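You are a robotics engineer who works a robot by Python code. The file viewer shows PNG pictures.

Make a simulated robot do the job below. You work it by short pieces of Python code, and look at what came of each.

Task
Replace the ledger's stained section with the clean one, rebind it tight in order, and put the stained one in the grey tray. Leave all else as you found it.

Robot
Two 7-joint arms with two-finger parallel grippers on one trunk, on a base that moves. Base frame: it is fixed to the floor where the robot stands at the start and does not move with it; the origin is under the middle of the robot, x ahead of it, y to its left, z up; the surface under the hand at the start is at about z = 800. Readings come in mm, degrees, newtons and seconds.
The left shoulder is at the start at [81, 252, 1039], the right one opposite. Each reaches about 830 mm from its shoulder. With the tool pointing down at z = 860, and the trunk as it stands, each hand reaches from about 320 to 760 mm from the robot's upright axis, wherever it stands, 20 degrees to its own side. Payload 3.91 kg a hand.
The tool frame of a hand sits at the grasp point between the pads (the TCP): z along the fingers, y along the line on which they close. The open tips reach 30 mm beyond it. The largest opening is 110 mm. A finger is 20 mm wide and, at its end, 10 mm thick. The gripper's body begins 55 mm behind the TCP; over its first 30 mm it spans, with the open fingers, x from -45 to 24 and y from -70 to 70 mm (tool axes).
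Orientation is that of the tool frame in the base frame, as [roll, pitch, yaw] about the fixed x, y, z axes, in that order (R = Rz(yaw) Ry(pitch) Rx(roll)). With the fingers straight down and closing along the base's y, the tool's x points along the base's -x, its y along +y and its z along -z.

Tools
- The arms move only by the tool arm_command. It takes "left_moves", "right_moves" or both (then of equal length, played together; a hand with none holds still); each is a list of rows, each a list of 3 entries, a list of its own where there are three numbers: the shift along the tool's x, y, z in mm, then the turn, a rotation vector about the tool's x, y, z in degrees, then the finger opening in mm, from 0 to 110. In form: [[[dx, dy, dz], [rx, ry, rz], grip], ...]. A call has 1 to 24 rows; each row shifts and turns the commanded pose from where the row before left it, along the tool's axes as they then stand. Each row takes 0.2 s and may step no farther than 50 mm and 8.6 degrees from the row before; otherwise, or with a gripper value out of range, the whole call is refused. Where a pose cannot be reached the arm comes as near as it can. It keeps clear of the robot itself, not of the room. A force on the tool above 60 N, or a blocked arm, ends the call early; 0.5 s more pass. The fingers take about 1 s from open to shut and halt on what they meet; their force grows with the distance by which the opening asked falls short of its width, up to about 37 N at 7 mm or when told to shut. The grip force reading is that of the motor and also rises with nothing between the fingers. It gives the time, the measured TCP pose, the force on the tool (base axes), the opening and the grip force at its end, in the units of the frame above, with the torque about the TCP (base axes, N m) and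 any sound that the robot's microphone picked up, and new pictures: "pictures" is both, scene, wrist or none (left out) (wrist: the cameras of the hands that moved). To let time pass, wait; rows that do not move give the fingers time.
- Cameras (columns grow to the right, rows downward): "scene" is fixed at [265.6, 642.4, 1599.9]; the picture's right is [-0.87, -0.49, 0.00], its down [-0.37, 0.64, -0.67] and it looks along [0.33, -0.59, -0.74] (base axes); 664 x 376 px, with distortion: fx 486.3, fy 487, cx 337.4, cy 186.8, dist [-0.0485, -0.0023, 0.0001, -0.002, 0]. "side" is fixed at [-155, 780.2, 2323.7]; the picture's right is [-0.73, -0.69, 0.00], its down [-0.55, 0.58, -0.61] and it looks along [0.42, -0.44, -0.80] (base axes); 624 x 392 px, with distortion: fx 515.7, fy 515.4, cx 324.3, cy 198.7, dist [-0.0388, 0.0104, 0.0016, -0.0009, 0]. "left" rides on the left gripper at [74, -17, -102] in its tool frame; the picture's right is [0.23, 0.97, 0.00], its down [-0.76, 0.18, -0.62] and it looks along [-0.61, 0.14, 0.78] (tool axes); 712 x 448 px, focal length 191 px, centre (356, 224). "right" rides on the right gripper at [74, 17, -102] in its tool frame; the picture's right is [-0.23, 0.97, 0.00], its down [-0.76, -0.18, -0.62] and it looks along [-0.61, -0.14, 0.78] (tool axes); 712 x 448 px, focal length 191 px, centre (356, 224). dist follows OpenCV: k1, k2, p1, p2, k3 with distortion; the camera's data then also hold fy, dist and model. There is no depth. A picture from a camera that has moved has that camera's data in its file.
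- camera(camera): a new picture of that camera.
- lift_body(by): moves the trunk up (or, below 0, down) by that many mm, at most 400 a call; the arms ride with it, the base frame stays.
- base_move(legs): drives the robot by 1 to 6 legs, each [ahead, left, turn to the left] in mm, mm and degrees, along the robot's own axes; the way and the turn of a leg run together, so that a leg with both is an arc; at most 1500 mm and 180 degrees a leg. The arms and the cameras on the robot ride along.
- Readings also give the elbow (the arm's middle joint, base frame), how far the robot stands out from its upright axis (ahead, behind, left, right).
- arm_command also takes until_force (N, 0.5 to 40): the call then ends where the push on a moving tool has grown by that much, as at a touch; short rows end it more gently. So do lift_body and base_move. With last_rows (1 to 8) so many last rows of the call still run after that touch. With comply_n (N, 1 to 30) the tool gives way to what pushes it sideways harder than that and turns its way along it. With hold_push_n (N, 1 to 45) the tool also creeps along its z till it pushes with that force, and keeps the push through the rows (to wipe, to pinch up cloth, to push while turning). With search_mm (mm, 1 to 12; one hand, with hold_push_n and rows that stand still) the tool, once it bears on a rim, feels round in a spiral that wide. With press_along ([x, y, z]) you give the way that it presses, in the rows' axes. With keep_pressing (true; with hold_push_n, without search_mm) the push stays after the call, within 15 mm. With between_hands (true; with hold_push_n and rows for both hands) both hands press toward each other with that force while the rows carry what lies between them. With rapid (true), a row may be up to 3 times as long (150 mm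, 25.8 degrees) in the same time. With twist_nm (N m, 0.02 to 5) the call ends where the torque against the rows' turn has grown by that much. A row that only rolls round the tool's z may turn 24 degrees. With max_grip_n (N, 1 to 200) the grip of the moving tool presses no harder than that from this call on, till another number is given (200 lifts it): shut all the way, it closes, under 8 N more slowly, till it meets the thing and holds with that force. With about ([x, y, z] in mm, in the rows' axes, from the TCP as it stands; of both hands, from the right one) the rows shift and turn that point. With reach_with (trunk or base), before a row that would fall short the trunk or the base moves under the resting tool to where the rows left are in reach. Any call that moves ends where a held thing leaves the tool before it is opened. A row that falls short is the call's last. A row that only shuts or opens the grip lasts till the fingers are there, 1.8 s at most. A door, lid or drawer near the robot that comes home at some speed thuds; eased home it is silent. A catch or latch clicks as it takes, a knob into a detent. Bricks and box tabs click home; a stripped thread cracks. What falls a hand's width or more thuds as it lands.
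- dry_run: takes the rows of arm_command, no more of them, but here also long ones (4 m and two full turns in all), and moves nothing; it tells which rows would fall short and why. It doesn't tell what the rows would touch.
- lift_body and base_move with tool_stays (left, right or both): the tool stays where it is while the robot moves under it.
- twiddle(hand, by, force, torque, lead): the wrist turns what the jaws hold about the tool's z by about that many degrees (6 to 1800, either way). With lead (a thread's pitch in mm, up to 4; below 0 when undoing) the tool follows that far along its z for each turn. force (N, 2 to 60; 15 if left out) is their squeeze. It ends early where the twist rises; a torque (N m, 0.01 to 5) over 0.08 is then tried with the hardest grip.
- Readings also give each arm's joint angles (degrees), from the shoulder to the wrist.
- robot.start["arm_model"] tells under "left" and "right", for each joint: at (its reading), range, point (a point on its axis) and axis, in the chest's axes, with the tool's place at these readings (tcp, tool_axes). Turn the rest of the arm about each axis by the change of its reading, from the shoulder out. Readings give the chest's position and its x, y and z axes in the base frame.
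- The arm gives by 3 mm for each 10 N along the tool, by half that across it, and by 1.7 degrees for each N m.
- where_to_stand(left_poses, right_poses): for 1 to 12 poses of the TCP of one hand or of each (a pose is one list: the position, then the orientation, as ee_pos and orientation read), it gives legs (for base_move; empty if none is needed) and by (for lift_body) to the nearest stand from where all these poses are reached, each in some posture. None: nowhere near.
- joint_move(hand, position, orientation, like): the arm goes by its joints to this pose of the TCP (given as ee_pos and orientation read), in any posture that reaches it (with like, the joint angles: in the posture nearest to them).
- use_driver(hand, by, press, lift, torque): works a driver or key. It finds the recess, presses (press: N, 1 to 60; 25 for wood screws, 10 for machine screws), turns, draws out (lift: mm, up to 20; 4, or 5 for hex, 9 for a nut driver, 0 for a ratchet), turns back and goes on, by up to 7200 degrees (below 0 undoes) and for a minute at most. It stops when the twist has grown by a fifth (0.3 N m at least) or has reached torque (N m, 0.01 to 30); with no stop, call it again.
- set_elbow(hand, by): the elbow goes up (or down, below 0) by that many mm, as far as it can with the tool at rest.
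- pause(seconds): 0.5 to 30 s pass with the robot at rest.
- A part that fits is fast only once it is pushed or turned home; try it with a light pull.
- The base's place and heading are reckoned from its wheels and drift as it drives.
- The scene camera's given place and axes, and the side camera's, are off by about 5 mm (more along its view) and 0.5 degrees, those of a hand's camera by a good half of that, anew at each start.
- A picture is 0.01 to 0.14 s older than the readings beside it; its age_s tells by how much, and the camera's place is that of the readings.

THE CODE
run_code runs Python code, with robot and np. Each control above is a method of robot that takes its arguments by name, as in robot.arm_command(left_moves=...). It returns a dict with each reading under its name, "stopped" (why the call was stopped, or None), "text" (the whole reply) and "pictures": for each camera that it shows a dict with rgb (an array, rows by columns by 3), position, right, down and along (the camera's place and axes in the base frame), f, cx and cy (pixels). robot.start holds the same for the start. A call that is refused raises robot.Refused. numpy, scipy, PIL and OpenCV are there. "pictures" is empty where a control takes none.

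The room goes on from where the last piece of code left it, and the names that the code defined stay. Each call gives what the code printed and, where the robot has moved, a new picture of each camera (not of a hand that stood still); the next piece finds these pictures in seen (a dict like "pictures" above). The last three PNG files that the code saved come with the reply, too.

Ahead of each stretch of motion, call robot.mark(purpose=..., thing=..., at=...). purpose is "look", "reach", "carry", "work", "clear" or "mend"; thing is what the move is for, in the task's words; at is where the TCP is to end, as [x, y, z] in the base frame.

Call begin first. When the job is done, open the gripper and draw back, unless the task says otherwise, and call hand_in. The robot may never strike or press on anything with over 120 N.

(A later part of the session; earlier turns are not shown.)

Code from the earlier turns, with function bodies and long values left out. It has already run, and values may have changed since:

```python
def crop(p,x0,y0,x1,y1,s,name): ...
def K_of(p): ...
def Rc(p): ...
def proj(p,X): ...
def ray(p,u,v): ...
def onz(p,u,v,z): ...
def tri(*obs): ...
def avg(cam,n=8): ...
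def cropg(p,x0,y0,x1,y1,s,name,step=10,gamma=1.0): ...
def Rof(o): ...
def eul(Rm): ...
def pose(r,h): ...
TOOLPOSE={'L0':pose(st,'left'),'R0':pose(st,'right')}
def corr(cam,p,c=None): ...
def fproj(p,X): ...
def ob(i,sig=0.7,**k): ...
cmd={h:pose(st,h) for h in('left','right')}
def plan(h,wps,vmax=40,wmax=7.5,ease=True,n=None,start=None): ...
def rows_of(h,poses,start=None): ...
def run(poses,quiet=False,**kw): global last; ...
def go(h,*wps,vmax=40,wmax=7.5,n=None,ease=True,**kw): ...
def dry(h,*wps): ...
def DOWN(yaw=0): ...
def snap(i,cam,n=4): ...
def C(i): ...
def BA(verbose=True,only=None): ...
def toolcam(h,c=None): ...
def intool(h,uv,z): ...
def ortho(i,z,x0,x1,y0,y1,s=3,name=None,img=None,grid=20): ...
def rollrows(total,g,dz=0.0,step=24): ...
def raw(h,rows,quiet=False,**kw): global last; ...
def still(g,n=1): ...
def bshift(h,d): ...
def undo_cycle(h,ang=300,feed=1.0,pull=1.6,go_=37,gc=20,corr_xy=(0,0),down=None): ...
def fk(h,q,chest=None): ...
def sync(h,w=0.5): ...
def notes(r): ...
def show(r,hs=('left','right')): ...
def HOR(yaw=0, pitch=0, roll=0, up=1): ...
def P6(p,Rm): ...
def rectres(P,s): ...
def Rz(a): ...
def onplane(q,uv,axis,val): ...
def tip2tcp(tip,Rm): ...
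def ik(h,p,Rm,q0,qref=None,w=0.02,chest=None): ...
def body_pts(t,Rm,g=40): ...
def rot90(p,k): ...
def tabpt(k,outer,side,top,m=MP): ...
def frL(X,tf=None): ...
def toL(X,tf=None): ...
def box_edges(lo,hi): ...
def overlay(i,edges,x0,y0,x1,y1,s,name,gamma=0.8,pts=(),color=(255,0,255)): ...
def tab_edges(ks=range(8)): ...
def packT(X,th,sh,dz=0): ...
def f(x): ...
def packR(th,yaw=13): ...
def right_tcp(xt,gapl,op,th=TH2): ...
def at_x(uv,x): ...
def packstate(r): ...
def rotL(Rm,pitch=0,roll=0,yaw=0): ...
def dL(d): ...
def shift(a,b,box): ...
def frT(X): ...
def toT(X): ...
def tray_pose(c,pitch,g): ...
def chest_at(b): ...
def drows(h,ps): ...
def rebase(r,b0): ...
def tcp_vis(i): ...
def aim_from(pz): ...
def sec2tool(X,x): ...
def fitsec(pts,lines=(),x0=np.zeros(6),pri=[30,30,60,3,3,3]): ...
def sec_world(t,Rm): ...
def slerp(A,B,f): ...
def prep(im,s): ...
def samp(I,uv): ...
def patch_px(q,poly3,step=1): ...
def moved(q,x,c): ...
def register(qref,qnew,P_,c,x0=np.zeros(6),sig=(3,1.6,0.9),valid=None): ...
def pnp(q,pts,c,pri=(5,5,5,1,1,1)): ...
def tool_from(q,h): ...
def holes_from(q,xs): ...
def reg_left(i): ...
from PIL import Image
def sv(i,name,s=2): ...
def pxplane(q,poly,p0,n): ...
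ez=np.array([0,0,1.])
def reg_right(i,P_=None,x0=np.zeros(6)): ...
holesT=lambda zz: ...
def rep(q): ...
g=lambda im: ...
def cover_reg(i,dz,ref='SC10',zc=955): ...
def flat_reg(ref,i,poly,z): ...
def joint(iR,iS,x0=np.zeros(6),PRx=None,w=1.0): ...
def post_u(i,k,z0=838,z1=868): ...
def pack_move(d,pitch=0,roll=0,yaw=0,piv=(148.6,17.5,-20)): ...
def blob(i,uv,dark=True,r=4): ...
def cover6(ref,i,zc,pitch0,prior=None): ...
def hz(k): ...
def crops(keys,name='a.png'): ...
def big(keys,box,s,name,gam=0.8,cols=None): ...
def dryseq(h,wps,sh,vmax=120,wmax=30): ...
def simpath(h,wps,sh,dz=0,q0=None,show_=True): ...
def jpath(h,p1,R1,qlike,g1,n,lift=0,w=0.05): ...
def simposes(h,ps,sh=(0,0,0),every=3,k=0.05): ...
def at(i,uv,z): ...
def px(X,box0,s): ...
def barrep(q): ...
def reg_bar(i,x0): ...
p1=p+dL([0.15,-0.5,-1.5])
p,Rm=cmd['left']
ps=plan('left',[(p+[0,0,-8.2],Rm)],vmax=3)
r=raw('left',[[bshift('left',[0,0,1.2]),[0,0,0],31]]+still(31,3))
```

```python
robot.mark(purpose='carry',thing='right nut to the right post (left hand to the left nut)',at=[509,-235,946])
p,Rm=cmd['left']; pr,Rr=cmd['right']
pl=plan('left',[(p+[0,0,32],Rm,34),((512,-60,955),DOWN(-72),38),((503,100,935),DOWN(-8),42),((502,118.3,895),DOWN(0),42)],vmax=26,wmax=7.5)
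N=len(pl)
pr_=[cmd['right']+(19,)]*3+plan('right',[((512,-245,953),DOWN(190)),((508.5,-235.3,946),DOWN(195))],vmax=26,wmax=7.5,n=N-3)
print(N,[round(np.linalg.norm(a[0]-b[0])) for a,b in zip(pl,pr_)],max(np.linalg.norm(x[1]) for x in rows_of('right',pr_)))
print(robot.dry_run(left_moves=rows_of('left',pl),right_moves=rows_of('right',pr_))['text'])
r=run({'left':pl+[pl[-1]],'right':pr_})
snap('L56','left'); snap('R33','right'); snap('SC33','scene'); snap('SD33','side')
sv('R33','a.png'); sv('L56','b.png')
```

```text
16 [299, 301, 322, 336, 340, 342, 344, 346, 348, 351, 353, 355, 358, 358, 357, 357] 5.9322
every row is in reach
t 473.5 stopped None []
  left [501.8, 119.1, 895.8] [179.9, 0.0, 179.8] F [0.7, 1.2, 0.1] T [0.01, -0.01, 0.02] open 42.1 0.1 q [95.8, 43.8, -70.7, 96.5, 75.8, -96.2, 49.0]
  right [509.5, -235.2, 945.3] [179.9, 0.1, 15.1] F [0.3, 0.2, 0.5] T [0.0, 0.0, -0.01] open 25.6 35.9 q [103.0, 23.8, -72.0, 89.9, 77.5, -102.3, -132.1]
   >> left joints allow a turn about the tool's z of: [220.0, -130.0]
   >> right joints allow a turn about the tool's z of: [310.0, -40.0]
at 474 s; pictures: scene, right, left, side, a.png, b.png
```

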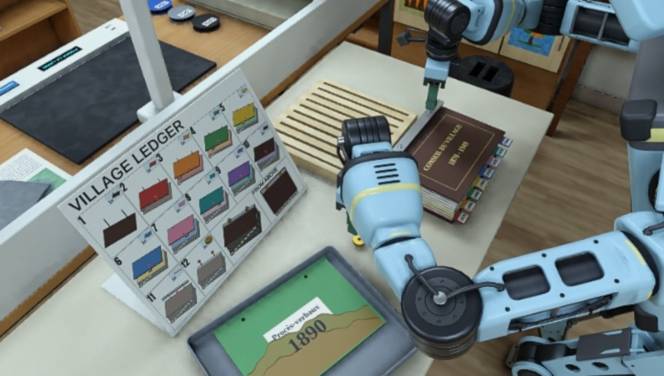

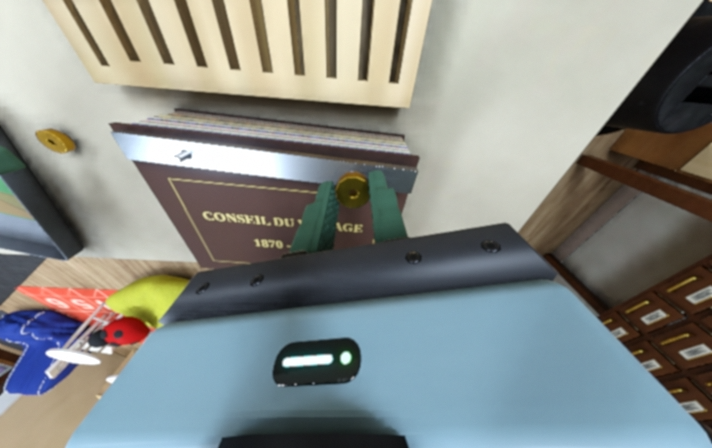

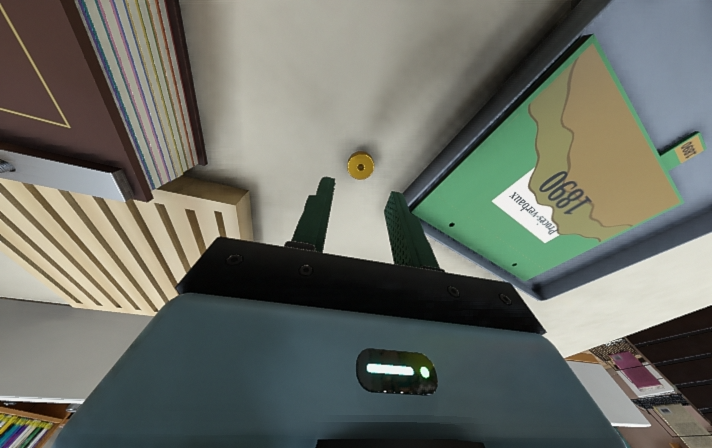

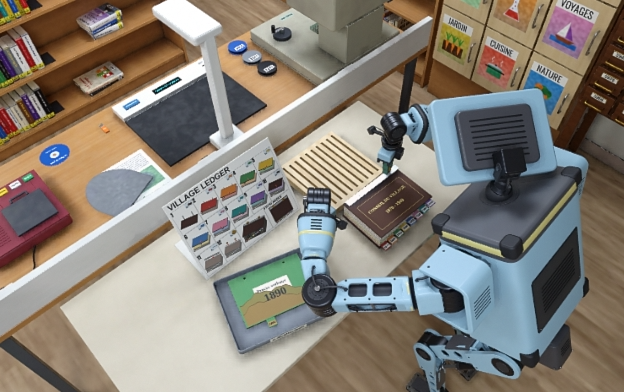

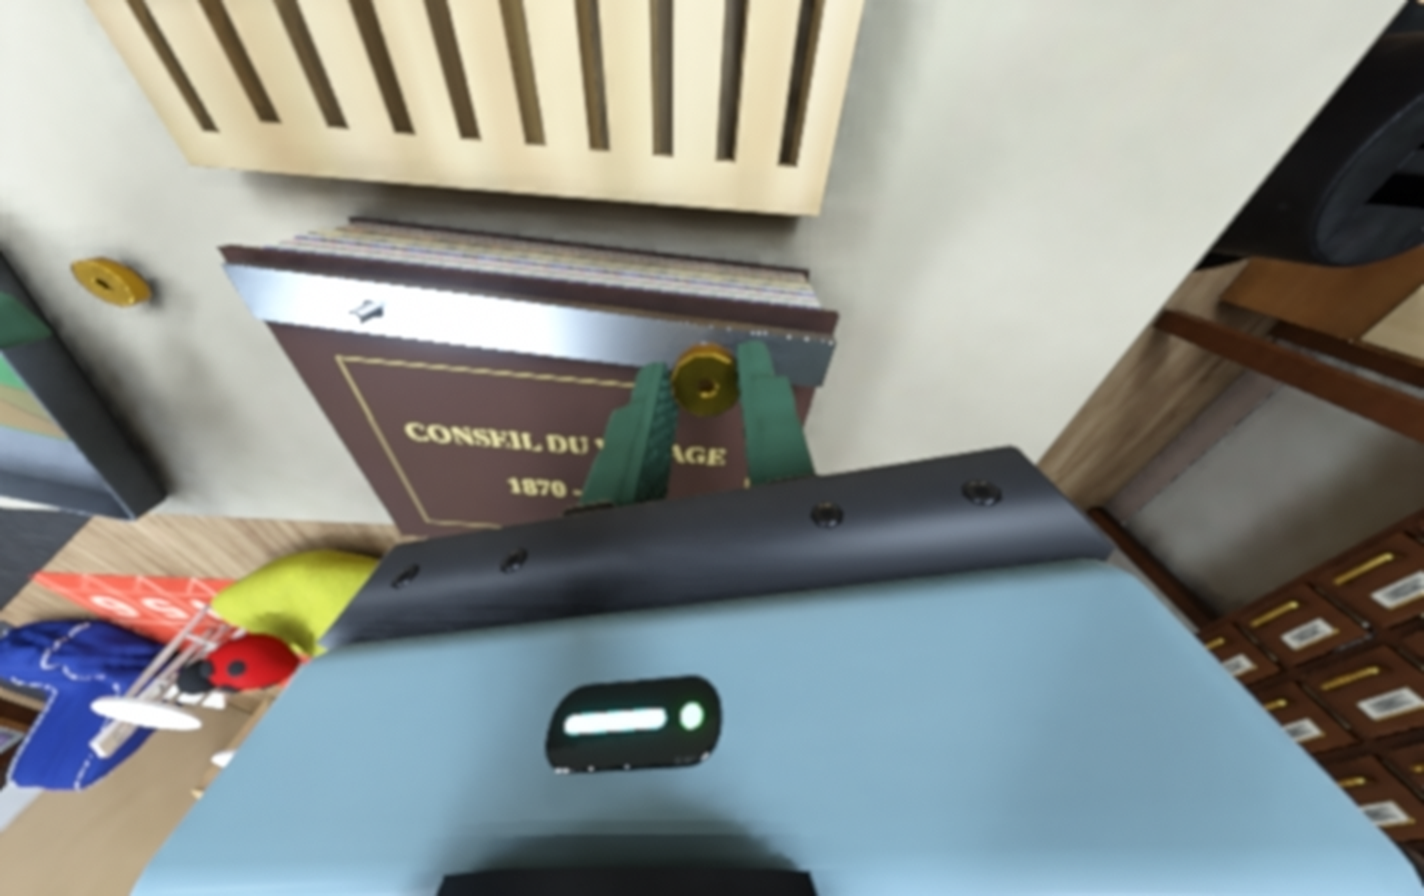

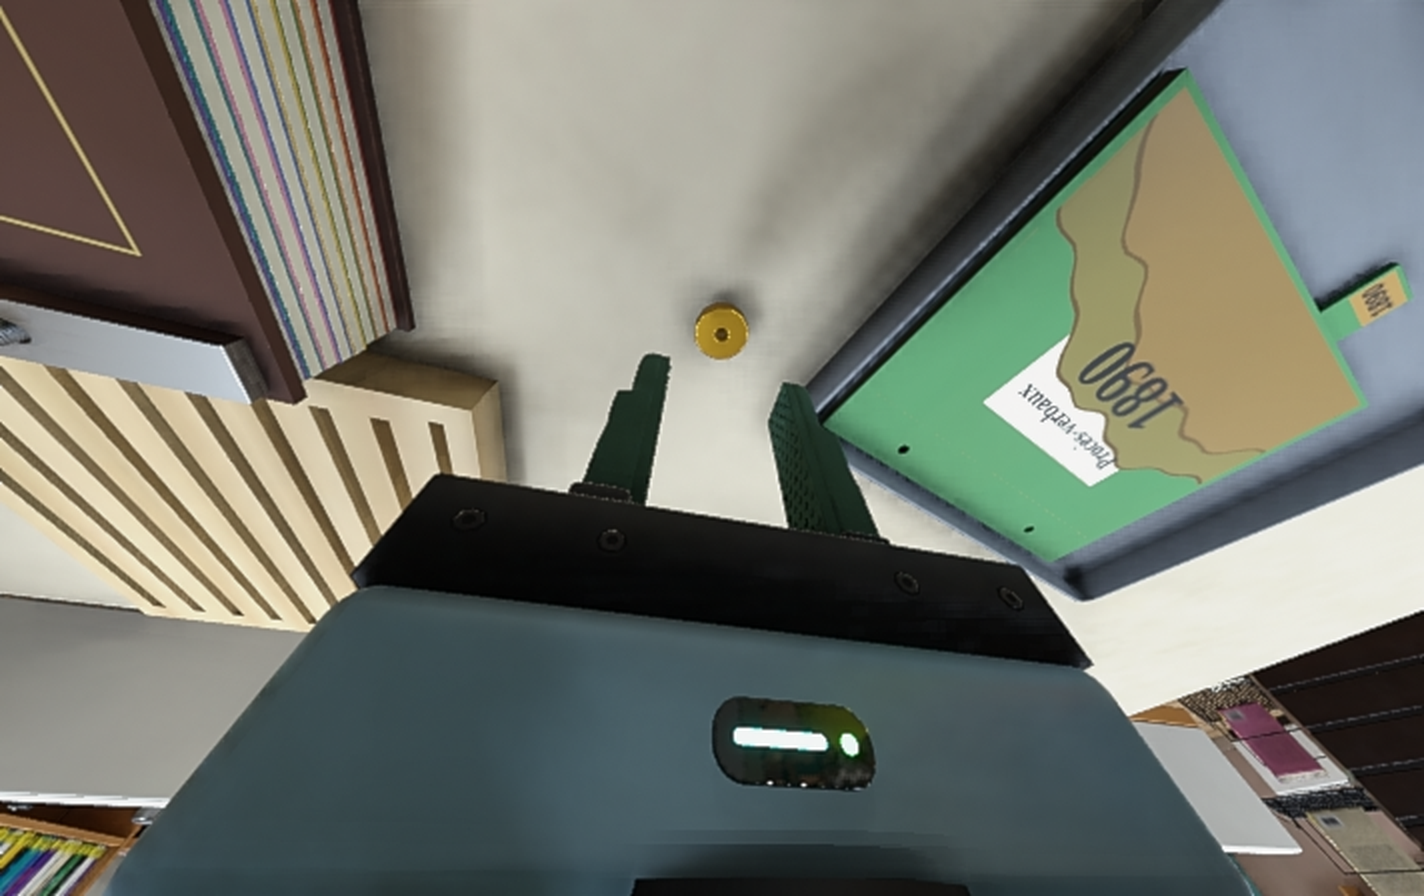

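```python
big(['R6','R33'],(60,80,460,270),3,'a.png',gam=0.7,cols=1)
big(['SC0','SC1','SC2','SC33'],(375,90,455,190),4,'b.png',gam=0.7)
big(['L56'],(0,130,180,230),7,'c.png',gam=0.6)
```

```text
at 474 s; pictures: a.png, b.png, c.png
```

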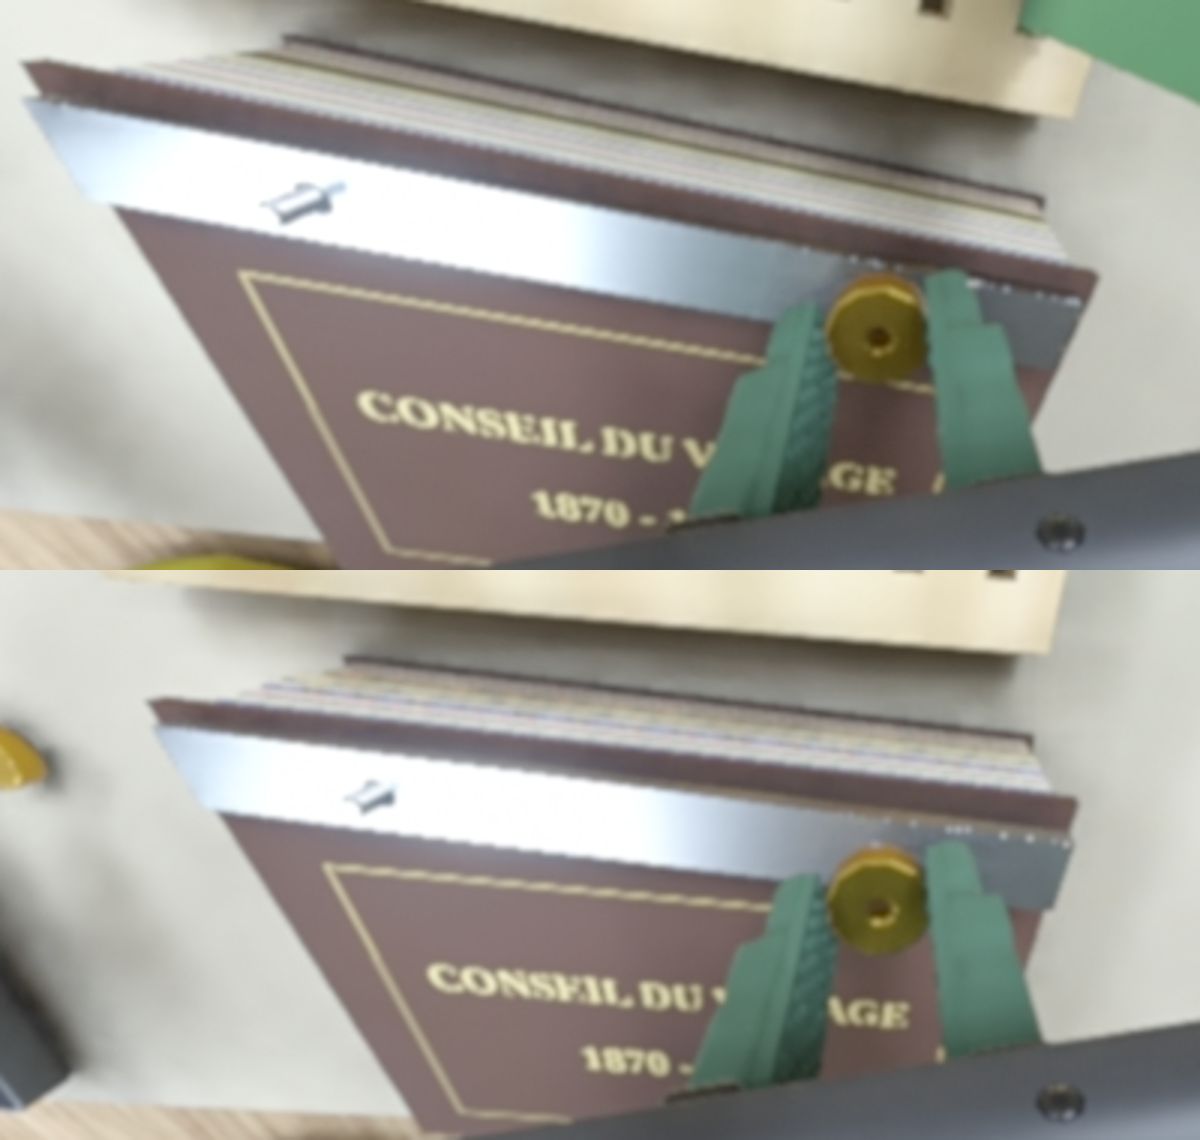

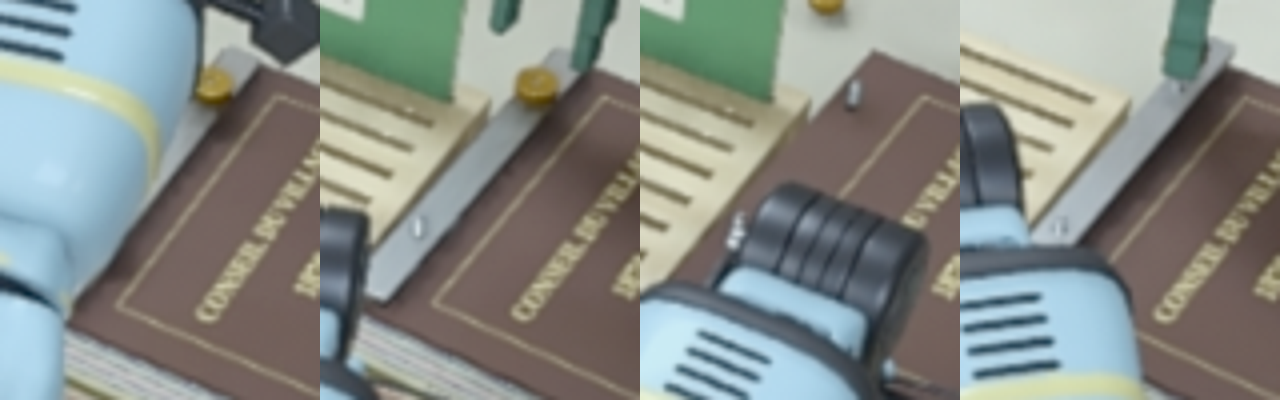

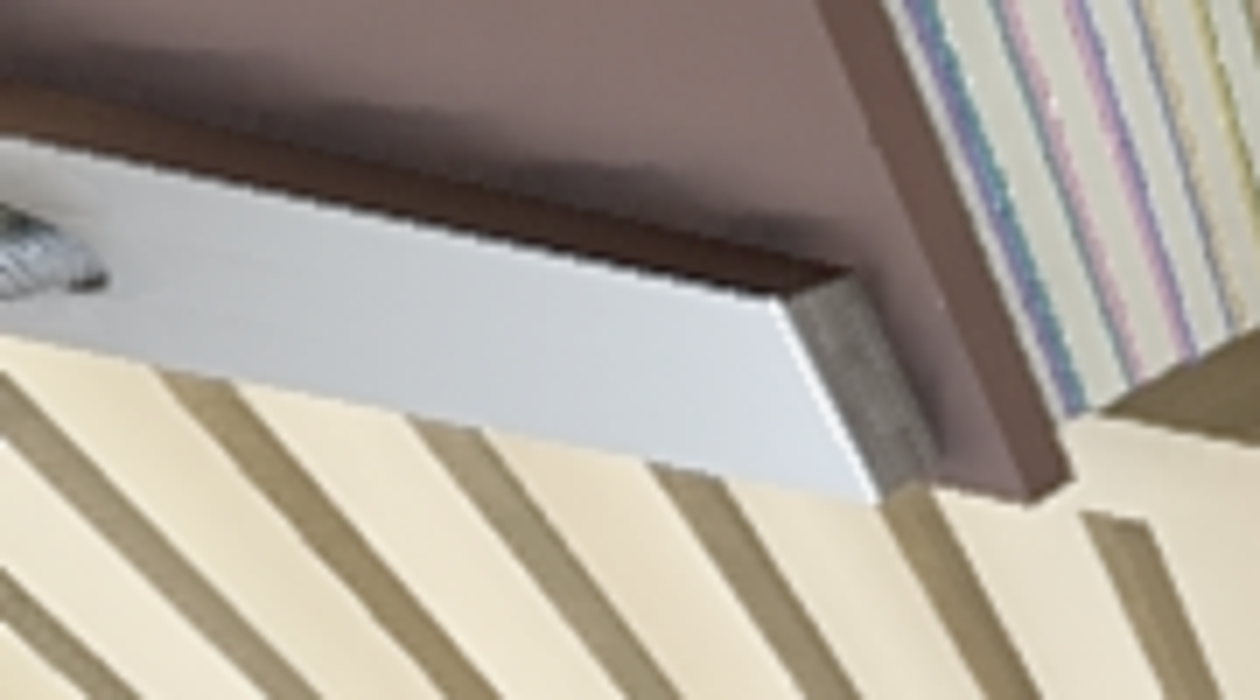

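```python
big(['R6','R33'],(370,145,440,215),10,'a.png',gam=0.6)
big(['SC1','SC33'],(415,93,450,128),20,'b.png',gam=0.7)
big(['R6'],(60,90,200,165),9,'c.png',gam=0.8); im1=Image.open('c.png').copy(); big(['R33'],(90,110,230,185),9,'c.png',gam=0.8); im2=Image.open('c.png').copy()
o=Image.new('RGB',(im1.width,im1.height*2)); o.paste(im1,(0,0)); o.paste(im2,(0,im1.height)); o.save('c.png')
```

```text
at 474 s; pictures: a.png, b.png, c.png
```

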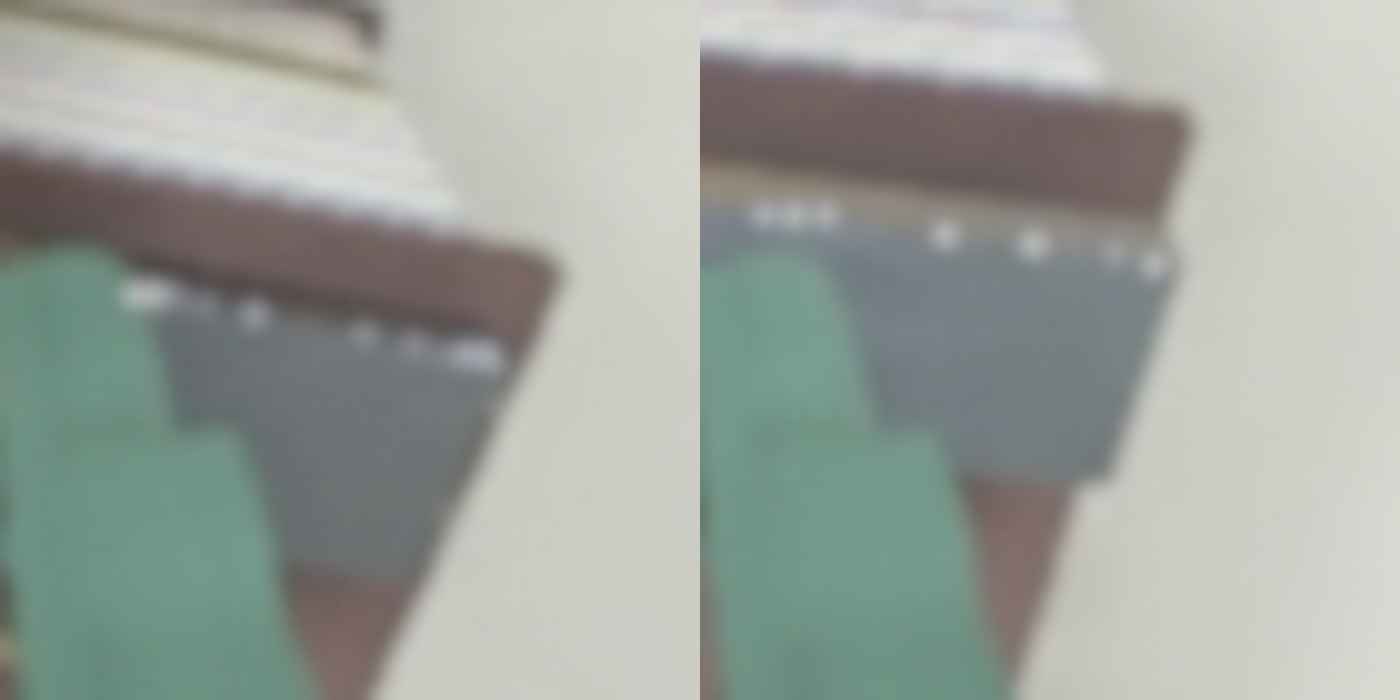

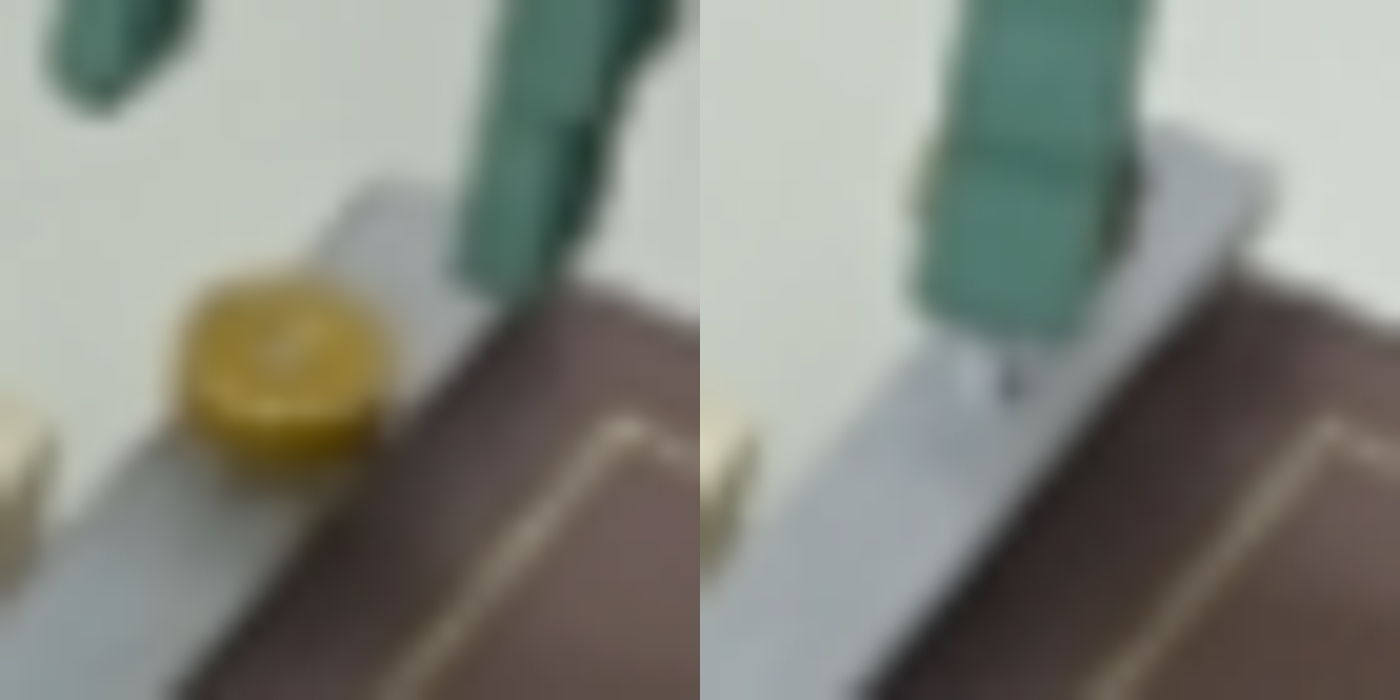

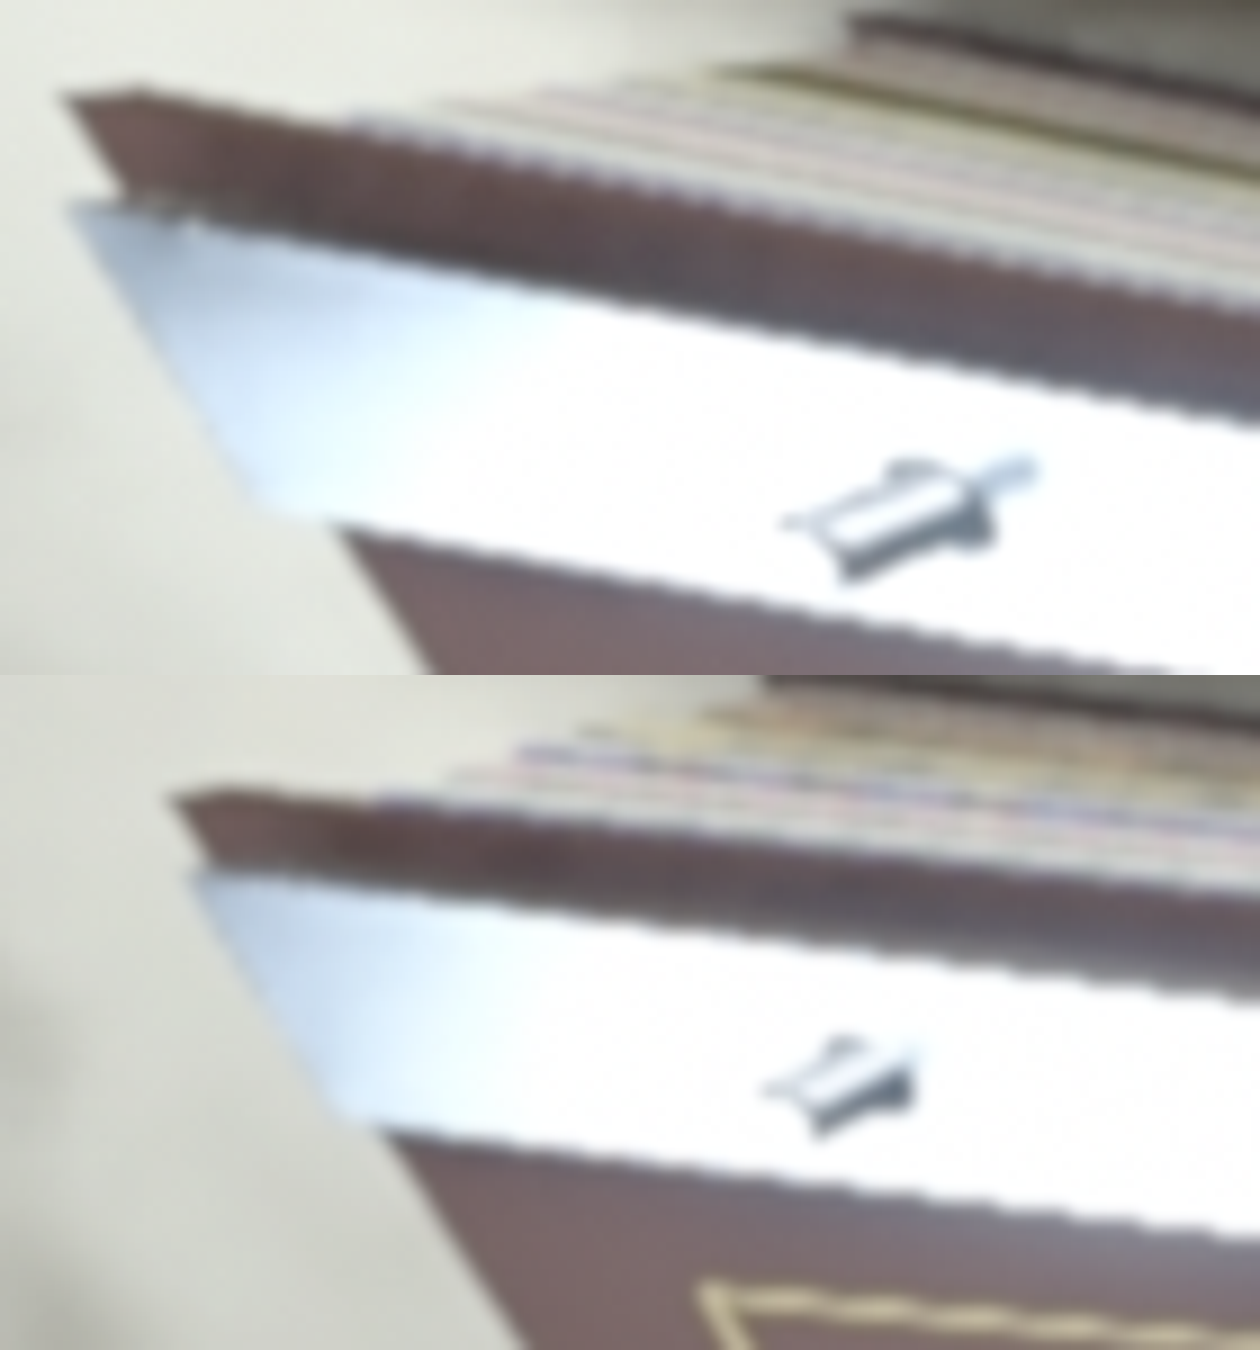

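```python
Q6=C('R6')
Pc6=np.r_[pxplane(Q6,[(92,153),(312,192),(290,252),(215,268),(165,270)],(0,0,875),ez),pxplane(Q6,[(338,212),(371,214),(371,240),(336,246)],(0,0,875),ez),
          np.repeat(pxplane(Q6,[(400,208),(418,210),(408,228),(400,226)],(0,0,875),ez),3,0),np.repeat(pxplane(Q6,[(412,163),(430,167),(426,176),(410,172)],(0,0,872),ez),3,0),
          pxplane(Q6,[(62,96),(100,101),(100,110),(68,107)],(0,0,873),ez)]
def occl_r(uv): return ~(((uv[:,0]>300-(uv[:,1]-205)*0.35)&(uv[:,0]<342)&(uv[:,1]>178))|((uv[:,0]>365)&(uv[:,0]<400+(uv[:,1]-190)*0.25)&(uv[:,1]>168))|((uv[:,1]<212)&(uv[:,1]>168)&(uv[:,0]>330)&(uv[:,0]<375))|(uv[:,1]>268-(uv[:,0]-200)*0.15))
def reg_R(i,x0):
    q=C(i); c=TOOLPOSE[i][0]; x,e,a=register(Q6,q,Pc6,c,x0=x0,sig=(3,1.6,0.9),valid=occl_r); qq=moved(q,x,c); print(i,x,round(e,3),round(a,3)); return qq
q33=reg_R('R33',[-2,-1,0,0,0,0])
t6,R6_=tool_from(Q6,'right'); t33,R33_=tool_from(q33,'right'); print('tool',t6,t33,eul(R6_),eul(R33_))
def L_(X): return toL(X).round(2).tolist()
c6a,c6b=px((506,362),(370,145),10),px((410,586),(370,145),10)
c3a,c3b=px((1182-700,266),(370,145),10),px((1110-700,487),(370,145),10)
print('R6 right end',L_(onz(Q6,*c6a,882)),L_(onz(Q6,*c6b,882)),' left end',L_(onz(Q6,*px((65,205),(60,90),9),882)),L_(onz(Q6,*px((258,510),(60,90),9),882)))
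for z in (882,886,889,892,895): print(z,'R33 right end',L_(onz(q33,*c3a,z)),L_(onz(q33,*c3b,z)))
for z in (882,883): print(z,'R33 left end',L_(onz(q33,*px((187,878-675),(90,110),9),z)),L_(onz(q33,*px((335,1120-675),(90,110),9),z)))
print('SC1',L_(onz(C('SC1'),*px((378,172),(415,93),20),882)))
for z in (886,889,892): print(z,'SC33',L_(onz(C('SC33'),*px((1160-700,120),(415,93),20),z)),L_(onz(C('SC33'),*px((1280-700,165),(415,93),20),z)))
print('left post tip R6',L_(onz(Q6,*px((818,545),(60,90),9),894.5)),'R33',L_(onz(q33,*px((797,1108-675),(90,110),9),894.5)))
print('nut R6',L_(t6+R6_@intool('right',px((325,342),(312,150),8),22)),'nut R33',L_(t33+R33_@intool('right',px((326,349),(312,150),8),22)))
```

```text
R33 [-2.6 -1.3  0.2  0.   0.  -0.2] 0.046 0.138
tool [ 504.5 -235.7  924.8] [ 504.9 -236.7  944.5] [-179.9   -0.1   20. ] [180.    0.1  14.8]
R6 right end [98.35, -122.22, 882.93] [76.35, -122.44, 882.93]  left end [99.91, 125.76, 882.93] [77.76, 126.43, 882.93]
882 R33 right end [93.65, -127.24, 882.93] [70.88, -127.14, 882.93]
886 R33 right end [95.25, -125.71, 886.93] [73.04, -125.61, 886.93]
889 R33 right end [96.46, -124.56, 889.93] [74.66, -124.47, 889.93]
892 R33 right end [97.66, -123.42, 892.93] [76.28, -123.32, 892.93]
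895 R33 right end [98.87, -122.27, 895.93] [77.9, -122.17, 895.93]
882 R33 left end [100.77, 124.62, 882.93] [79.08, 125.64, 882.93]
883 R33 left end [101.13, 123.46, 883.93] [79.57, 124.48, 883.93]
SC1 [101.04, -123.31, 882.93]
886 SC33 [95.57, -133.3, 886.93] [79.71, -133.73, 886.93]
889 SC33 [94.24, -129.44, 889.93] [78.45, -129.88, 889.93]
892 SC33 [92.91, -125.59, 892.93] [77.19, -126.02, 892.93]
left post tip R6 [89.84, 70.86, 895.43] R33 [90.46, 69.97, 895.43]
nut R6 [88.83, -67.84, 903.77] nut R33 [88.52, -69.2, 923.4]
at 474 s; pictures: none, as the robot has not moved
```

```python
nl=at('L56',blob('L56',(360.7,167),r=4),814); tl=tcp_vis('L56'); print(nl,tl,cmd['left'][0],blob('L56',(360.7,167),r=4))
robot.mark(purpose='mend',thing='clamp bar caught on the right post',at=[482,-296,924])
pr,Rr=cmd['right']; p,Rm=cmd['left']
A=pr+dL([64.3-88.5,-135.2+69.2,0]); B=A+[0,0,-22]
pr_=plan('right',[(pr+0.8*(A-pr),Rr),(A+[0,0,-8],Rr),(B,Rr)],vmax=14)
pl=plan('left',[(p+np.r_[(nl-tl)[:2],-20],Rm,40),(p+np.r_[(nl-tl)[:2],835.5-tl[2]],Rm,37)],n=len(pr_))
r=run({'left':pl+[pl[-1]],'right':pr_+[pr_[-1]]})
snap('R34','right'); snap('L57','left'); big(['R34'],(250,120,450,260),6,'a.png',gam=0.7); big(['L57','L6'],(320,160,400,240),8,'b.png')
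```

```text
[500.8 117.5 814. ] [503.3 117.5 895.5] [502.  118.3 895. ] [360.4 166.8]
t 475.6 stopped None []
  left [500.1, 118.6, 835.3] [180.0, 0.0, 179.6] F [0.0, -0.1, 0.1] T [-0.04, 0.02, 0.03] open 36.9 0.0 q [90.1, 42.9, -72.5, 94.1, 71.1, -90.4, 47.7]
  right [476.9, -301.1, 925.6] [179.9, 0.1, 15.0] F [-0.5, 0.1, -0.6] T [0.03, -0.04, 0.0] open 25.6 36.3 q [98.5, 35.8, -70.7, 101.5, 77.4, -101.2, -132.8]
   >> left joints allow a turn about the tool's z of: [220.0, -140.0]
   >> right joints allow a turn about the tool's z of: [310.0, -40.0]
at 476 s; pictures: scene, right, left, side, a.png, b.png
```

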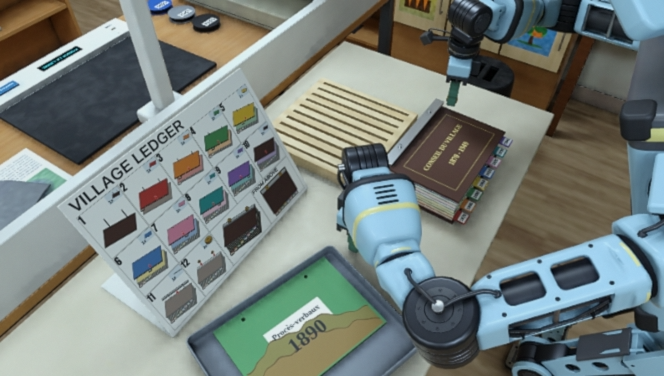

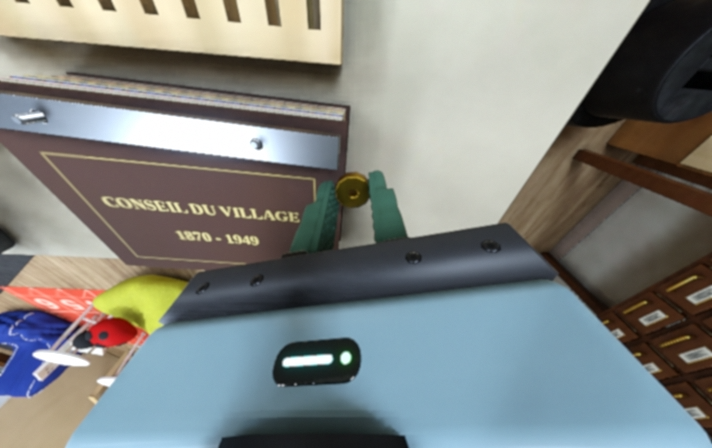

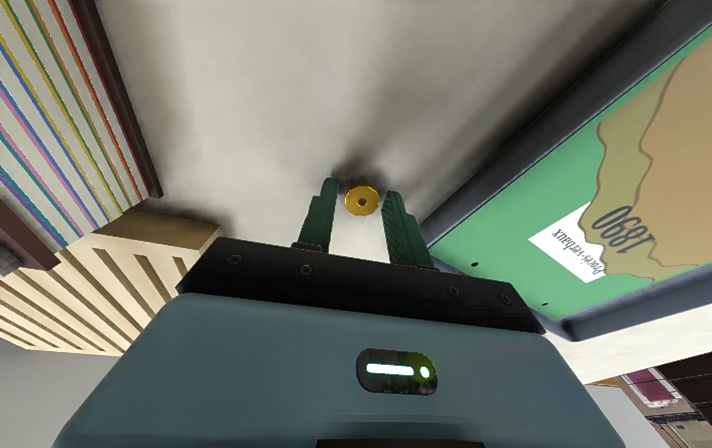

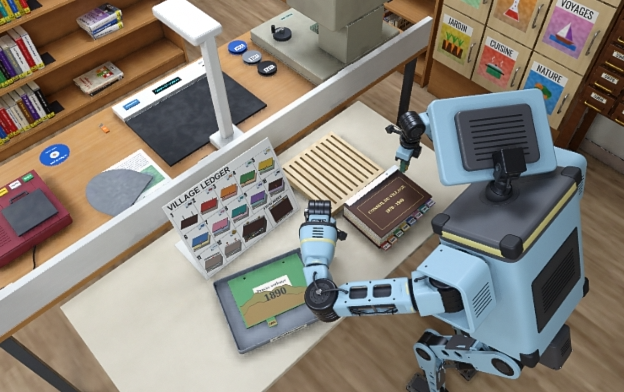

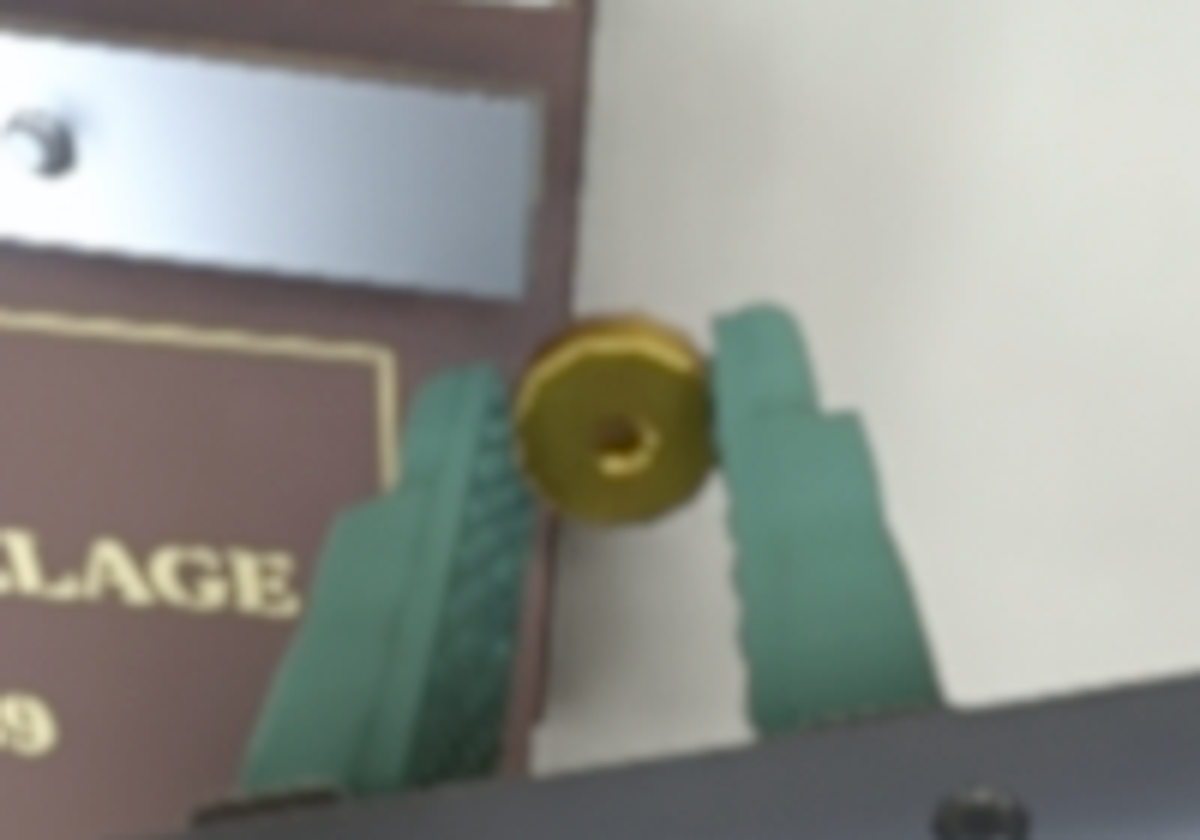

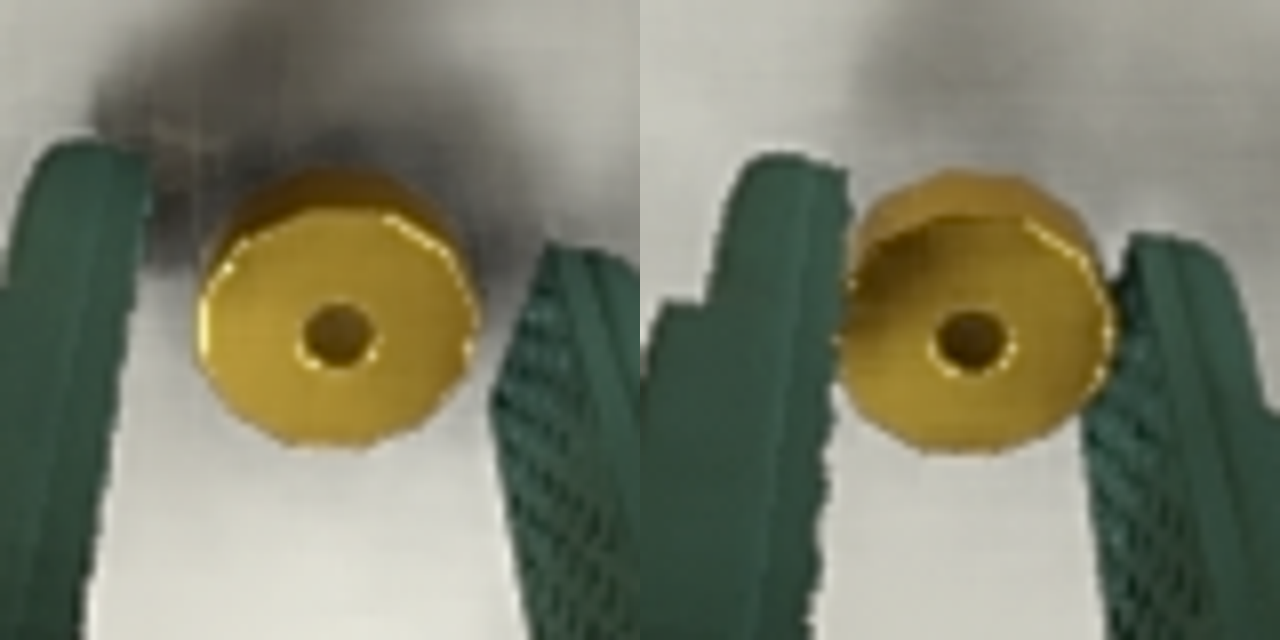

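```python
q34=reg_R('R34',[-2,-1,0,0,0,0]); t34,R34_=tool_from(q34,'right'); print(t34)
big(['R34'],(240,128,275,160),28,'a.png',gam=1.3)
cn=px((524,302),(250,120),6); cr=px((540,100),(250,120),6)
print('corner tri',L_(tri([(q34,)+tuple(cn),(q33,)+tuple(c3b)])[0]) if False else '')
def tri2(qa,ua,qb,ub):
    da=ray(qa,*ua); db=ray(qb,*ub); A=np.c_[da,-db]; s=np.linalg.lstsq(A,qb['position']-qa['position'],rcond=None)[0]; Xa=qa['position']+s[0]*da; Xb=qb['position']+s[1]*db; return (Xa+Xb)/2,np.linalg.norm(Xa-Xb)
X,e=tri2(q34,cn,q33,c3b); print('front corner',L_(X),e); X2,e=tri2(q34,cr,q33,c3a); print('rear corner',L_(X2),e)
print('nut top',L_(t34+R34_@intool('right',px((326,349),(312,150),8),22)))
print('left nut in tool',intool('left',px((338,335),(320,160),8),21.4))
```

```text
R34 [-0.7 -2.1  0.8  0.   0.2 -0. ] 0.06 0.129
[ 475.5 -300.8  924.5]
corner tri 
front corner [76.72, -122.88, 894.06] 0.3124103558569833
rear corner [98.66, -123.4, 893.36] 1.6114435209574927
nut top [63.92, -135.32, 903.39]
left nut in tool [ 0.2  0.7 21.4]
at 476 s; pictures: a.png
```

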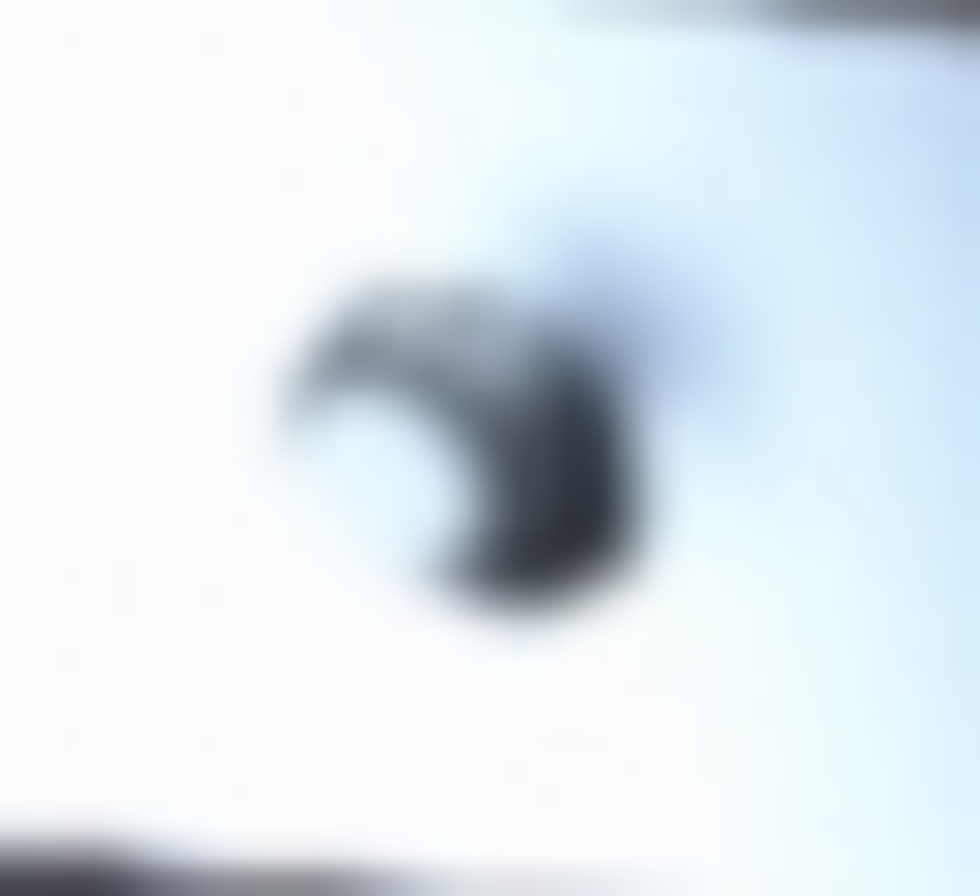

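```python
pr,Rr=cmd['right']; p,Rm=cmd['left']; u=dL([0.70,0.714,0])
p1=p+Rm@[0.3,0.4,0.3]
r=run({'left':[(p1,Rm,34),(p1,Rm,19),(p1,Rm,19),(p1,Rm,19)],'right':[(pr+1.2*u+[0,0,-1],Rr,19),(pr+2.6*u+[0,0,-1.6],Rr,19),(pr+3.5*u+[0,0,-1.6],Rr,19),(pr+3.5*u+[0,0,-1.6],Rr,19)]})
pr,Rr=cmd['right']
r=run({'right':[(pr+k*0.8*u,Rr,19) for k in (1,2,3,4,4,4)]},until_force=3); print(r.get('right_mean force'))
snap('R35','right'); snap('SC35','scene'); big(['R34','R35'],(230,110,400,220),6,'a.png',gam=0.8,cols=1); big(['SC1','SC35'],(375,90,455,190),7,'b.png',gam=0.7)
```

```text
t 476.5 stopped None []
  left [500.0, 118.7, 835.2] [180.0, 0.0, 179.6] F [0.8, 0.2, -0.1] T [0.0, 0.0, -0.02] open 25.6 36.3 q [90.1, 42.9, -72.5, 94.1, 71.1, -90.4, 47.7]
  right [482.1, -296.5, 922.1] [179.9, 0.2, 15.1] F [0.2, 0.1, -0.3] T [0.0, -0.02, 0.02] open 25.6 36.5 q [98.5, 35.1, -70.9, 100.5, 77.1, -100.9, -133.2]
   >> left joints allow a turn about the tool's z of: [220.0, -140.0]
   >> right joints allow a turn about the tool's z of: [310.0, -40.0]
t 477.9 stopped None []
  right [483.8, -295.4, 922.5] [179.9, 0.1, 15.0] F [-0.3, 0.6, -0.6] T [-0.03, -0.01, 0.01] open 25.6 36.3 q [98.6, 34.7, -71.0, 99.9, 76.9, -100.9, -133.3]
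   >> right joints allow a turn about the tool's z of: [310.0, -40.0]
[-0.07, 0.02, -0.16]
at 478 s; pictures: scene, right, left, side, a.png, b.png
```

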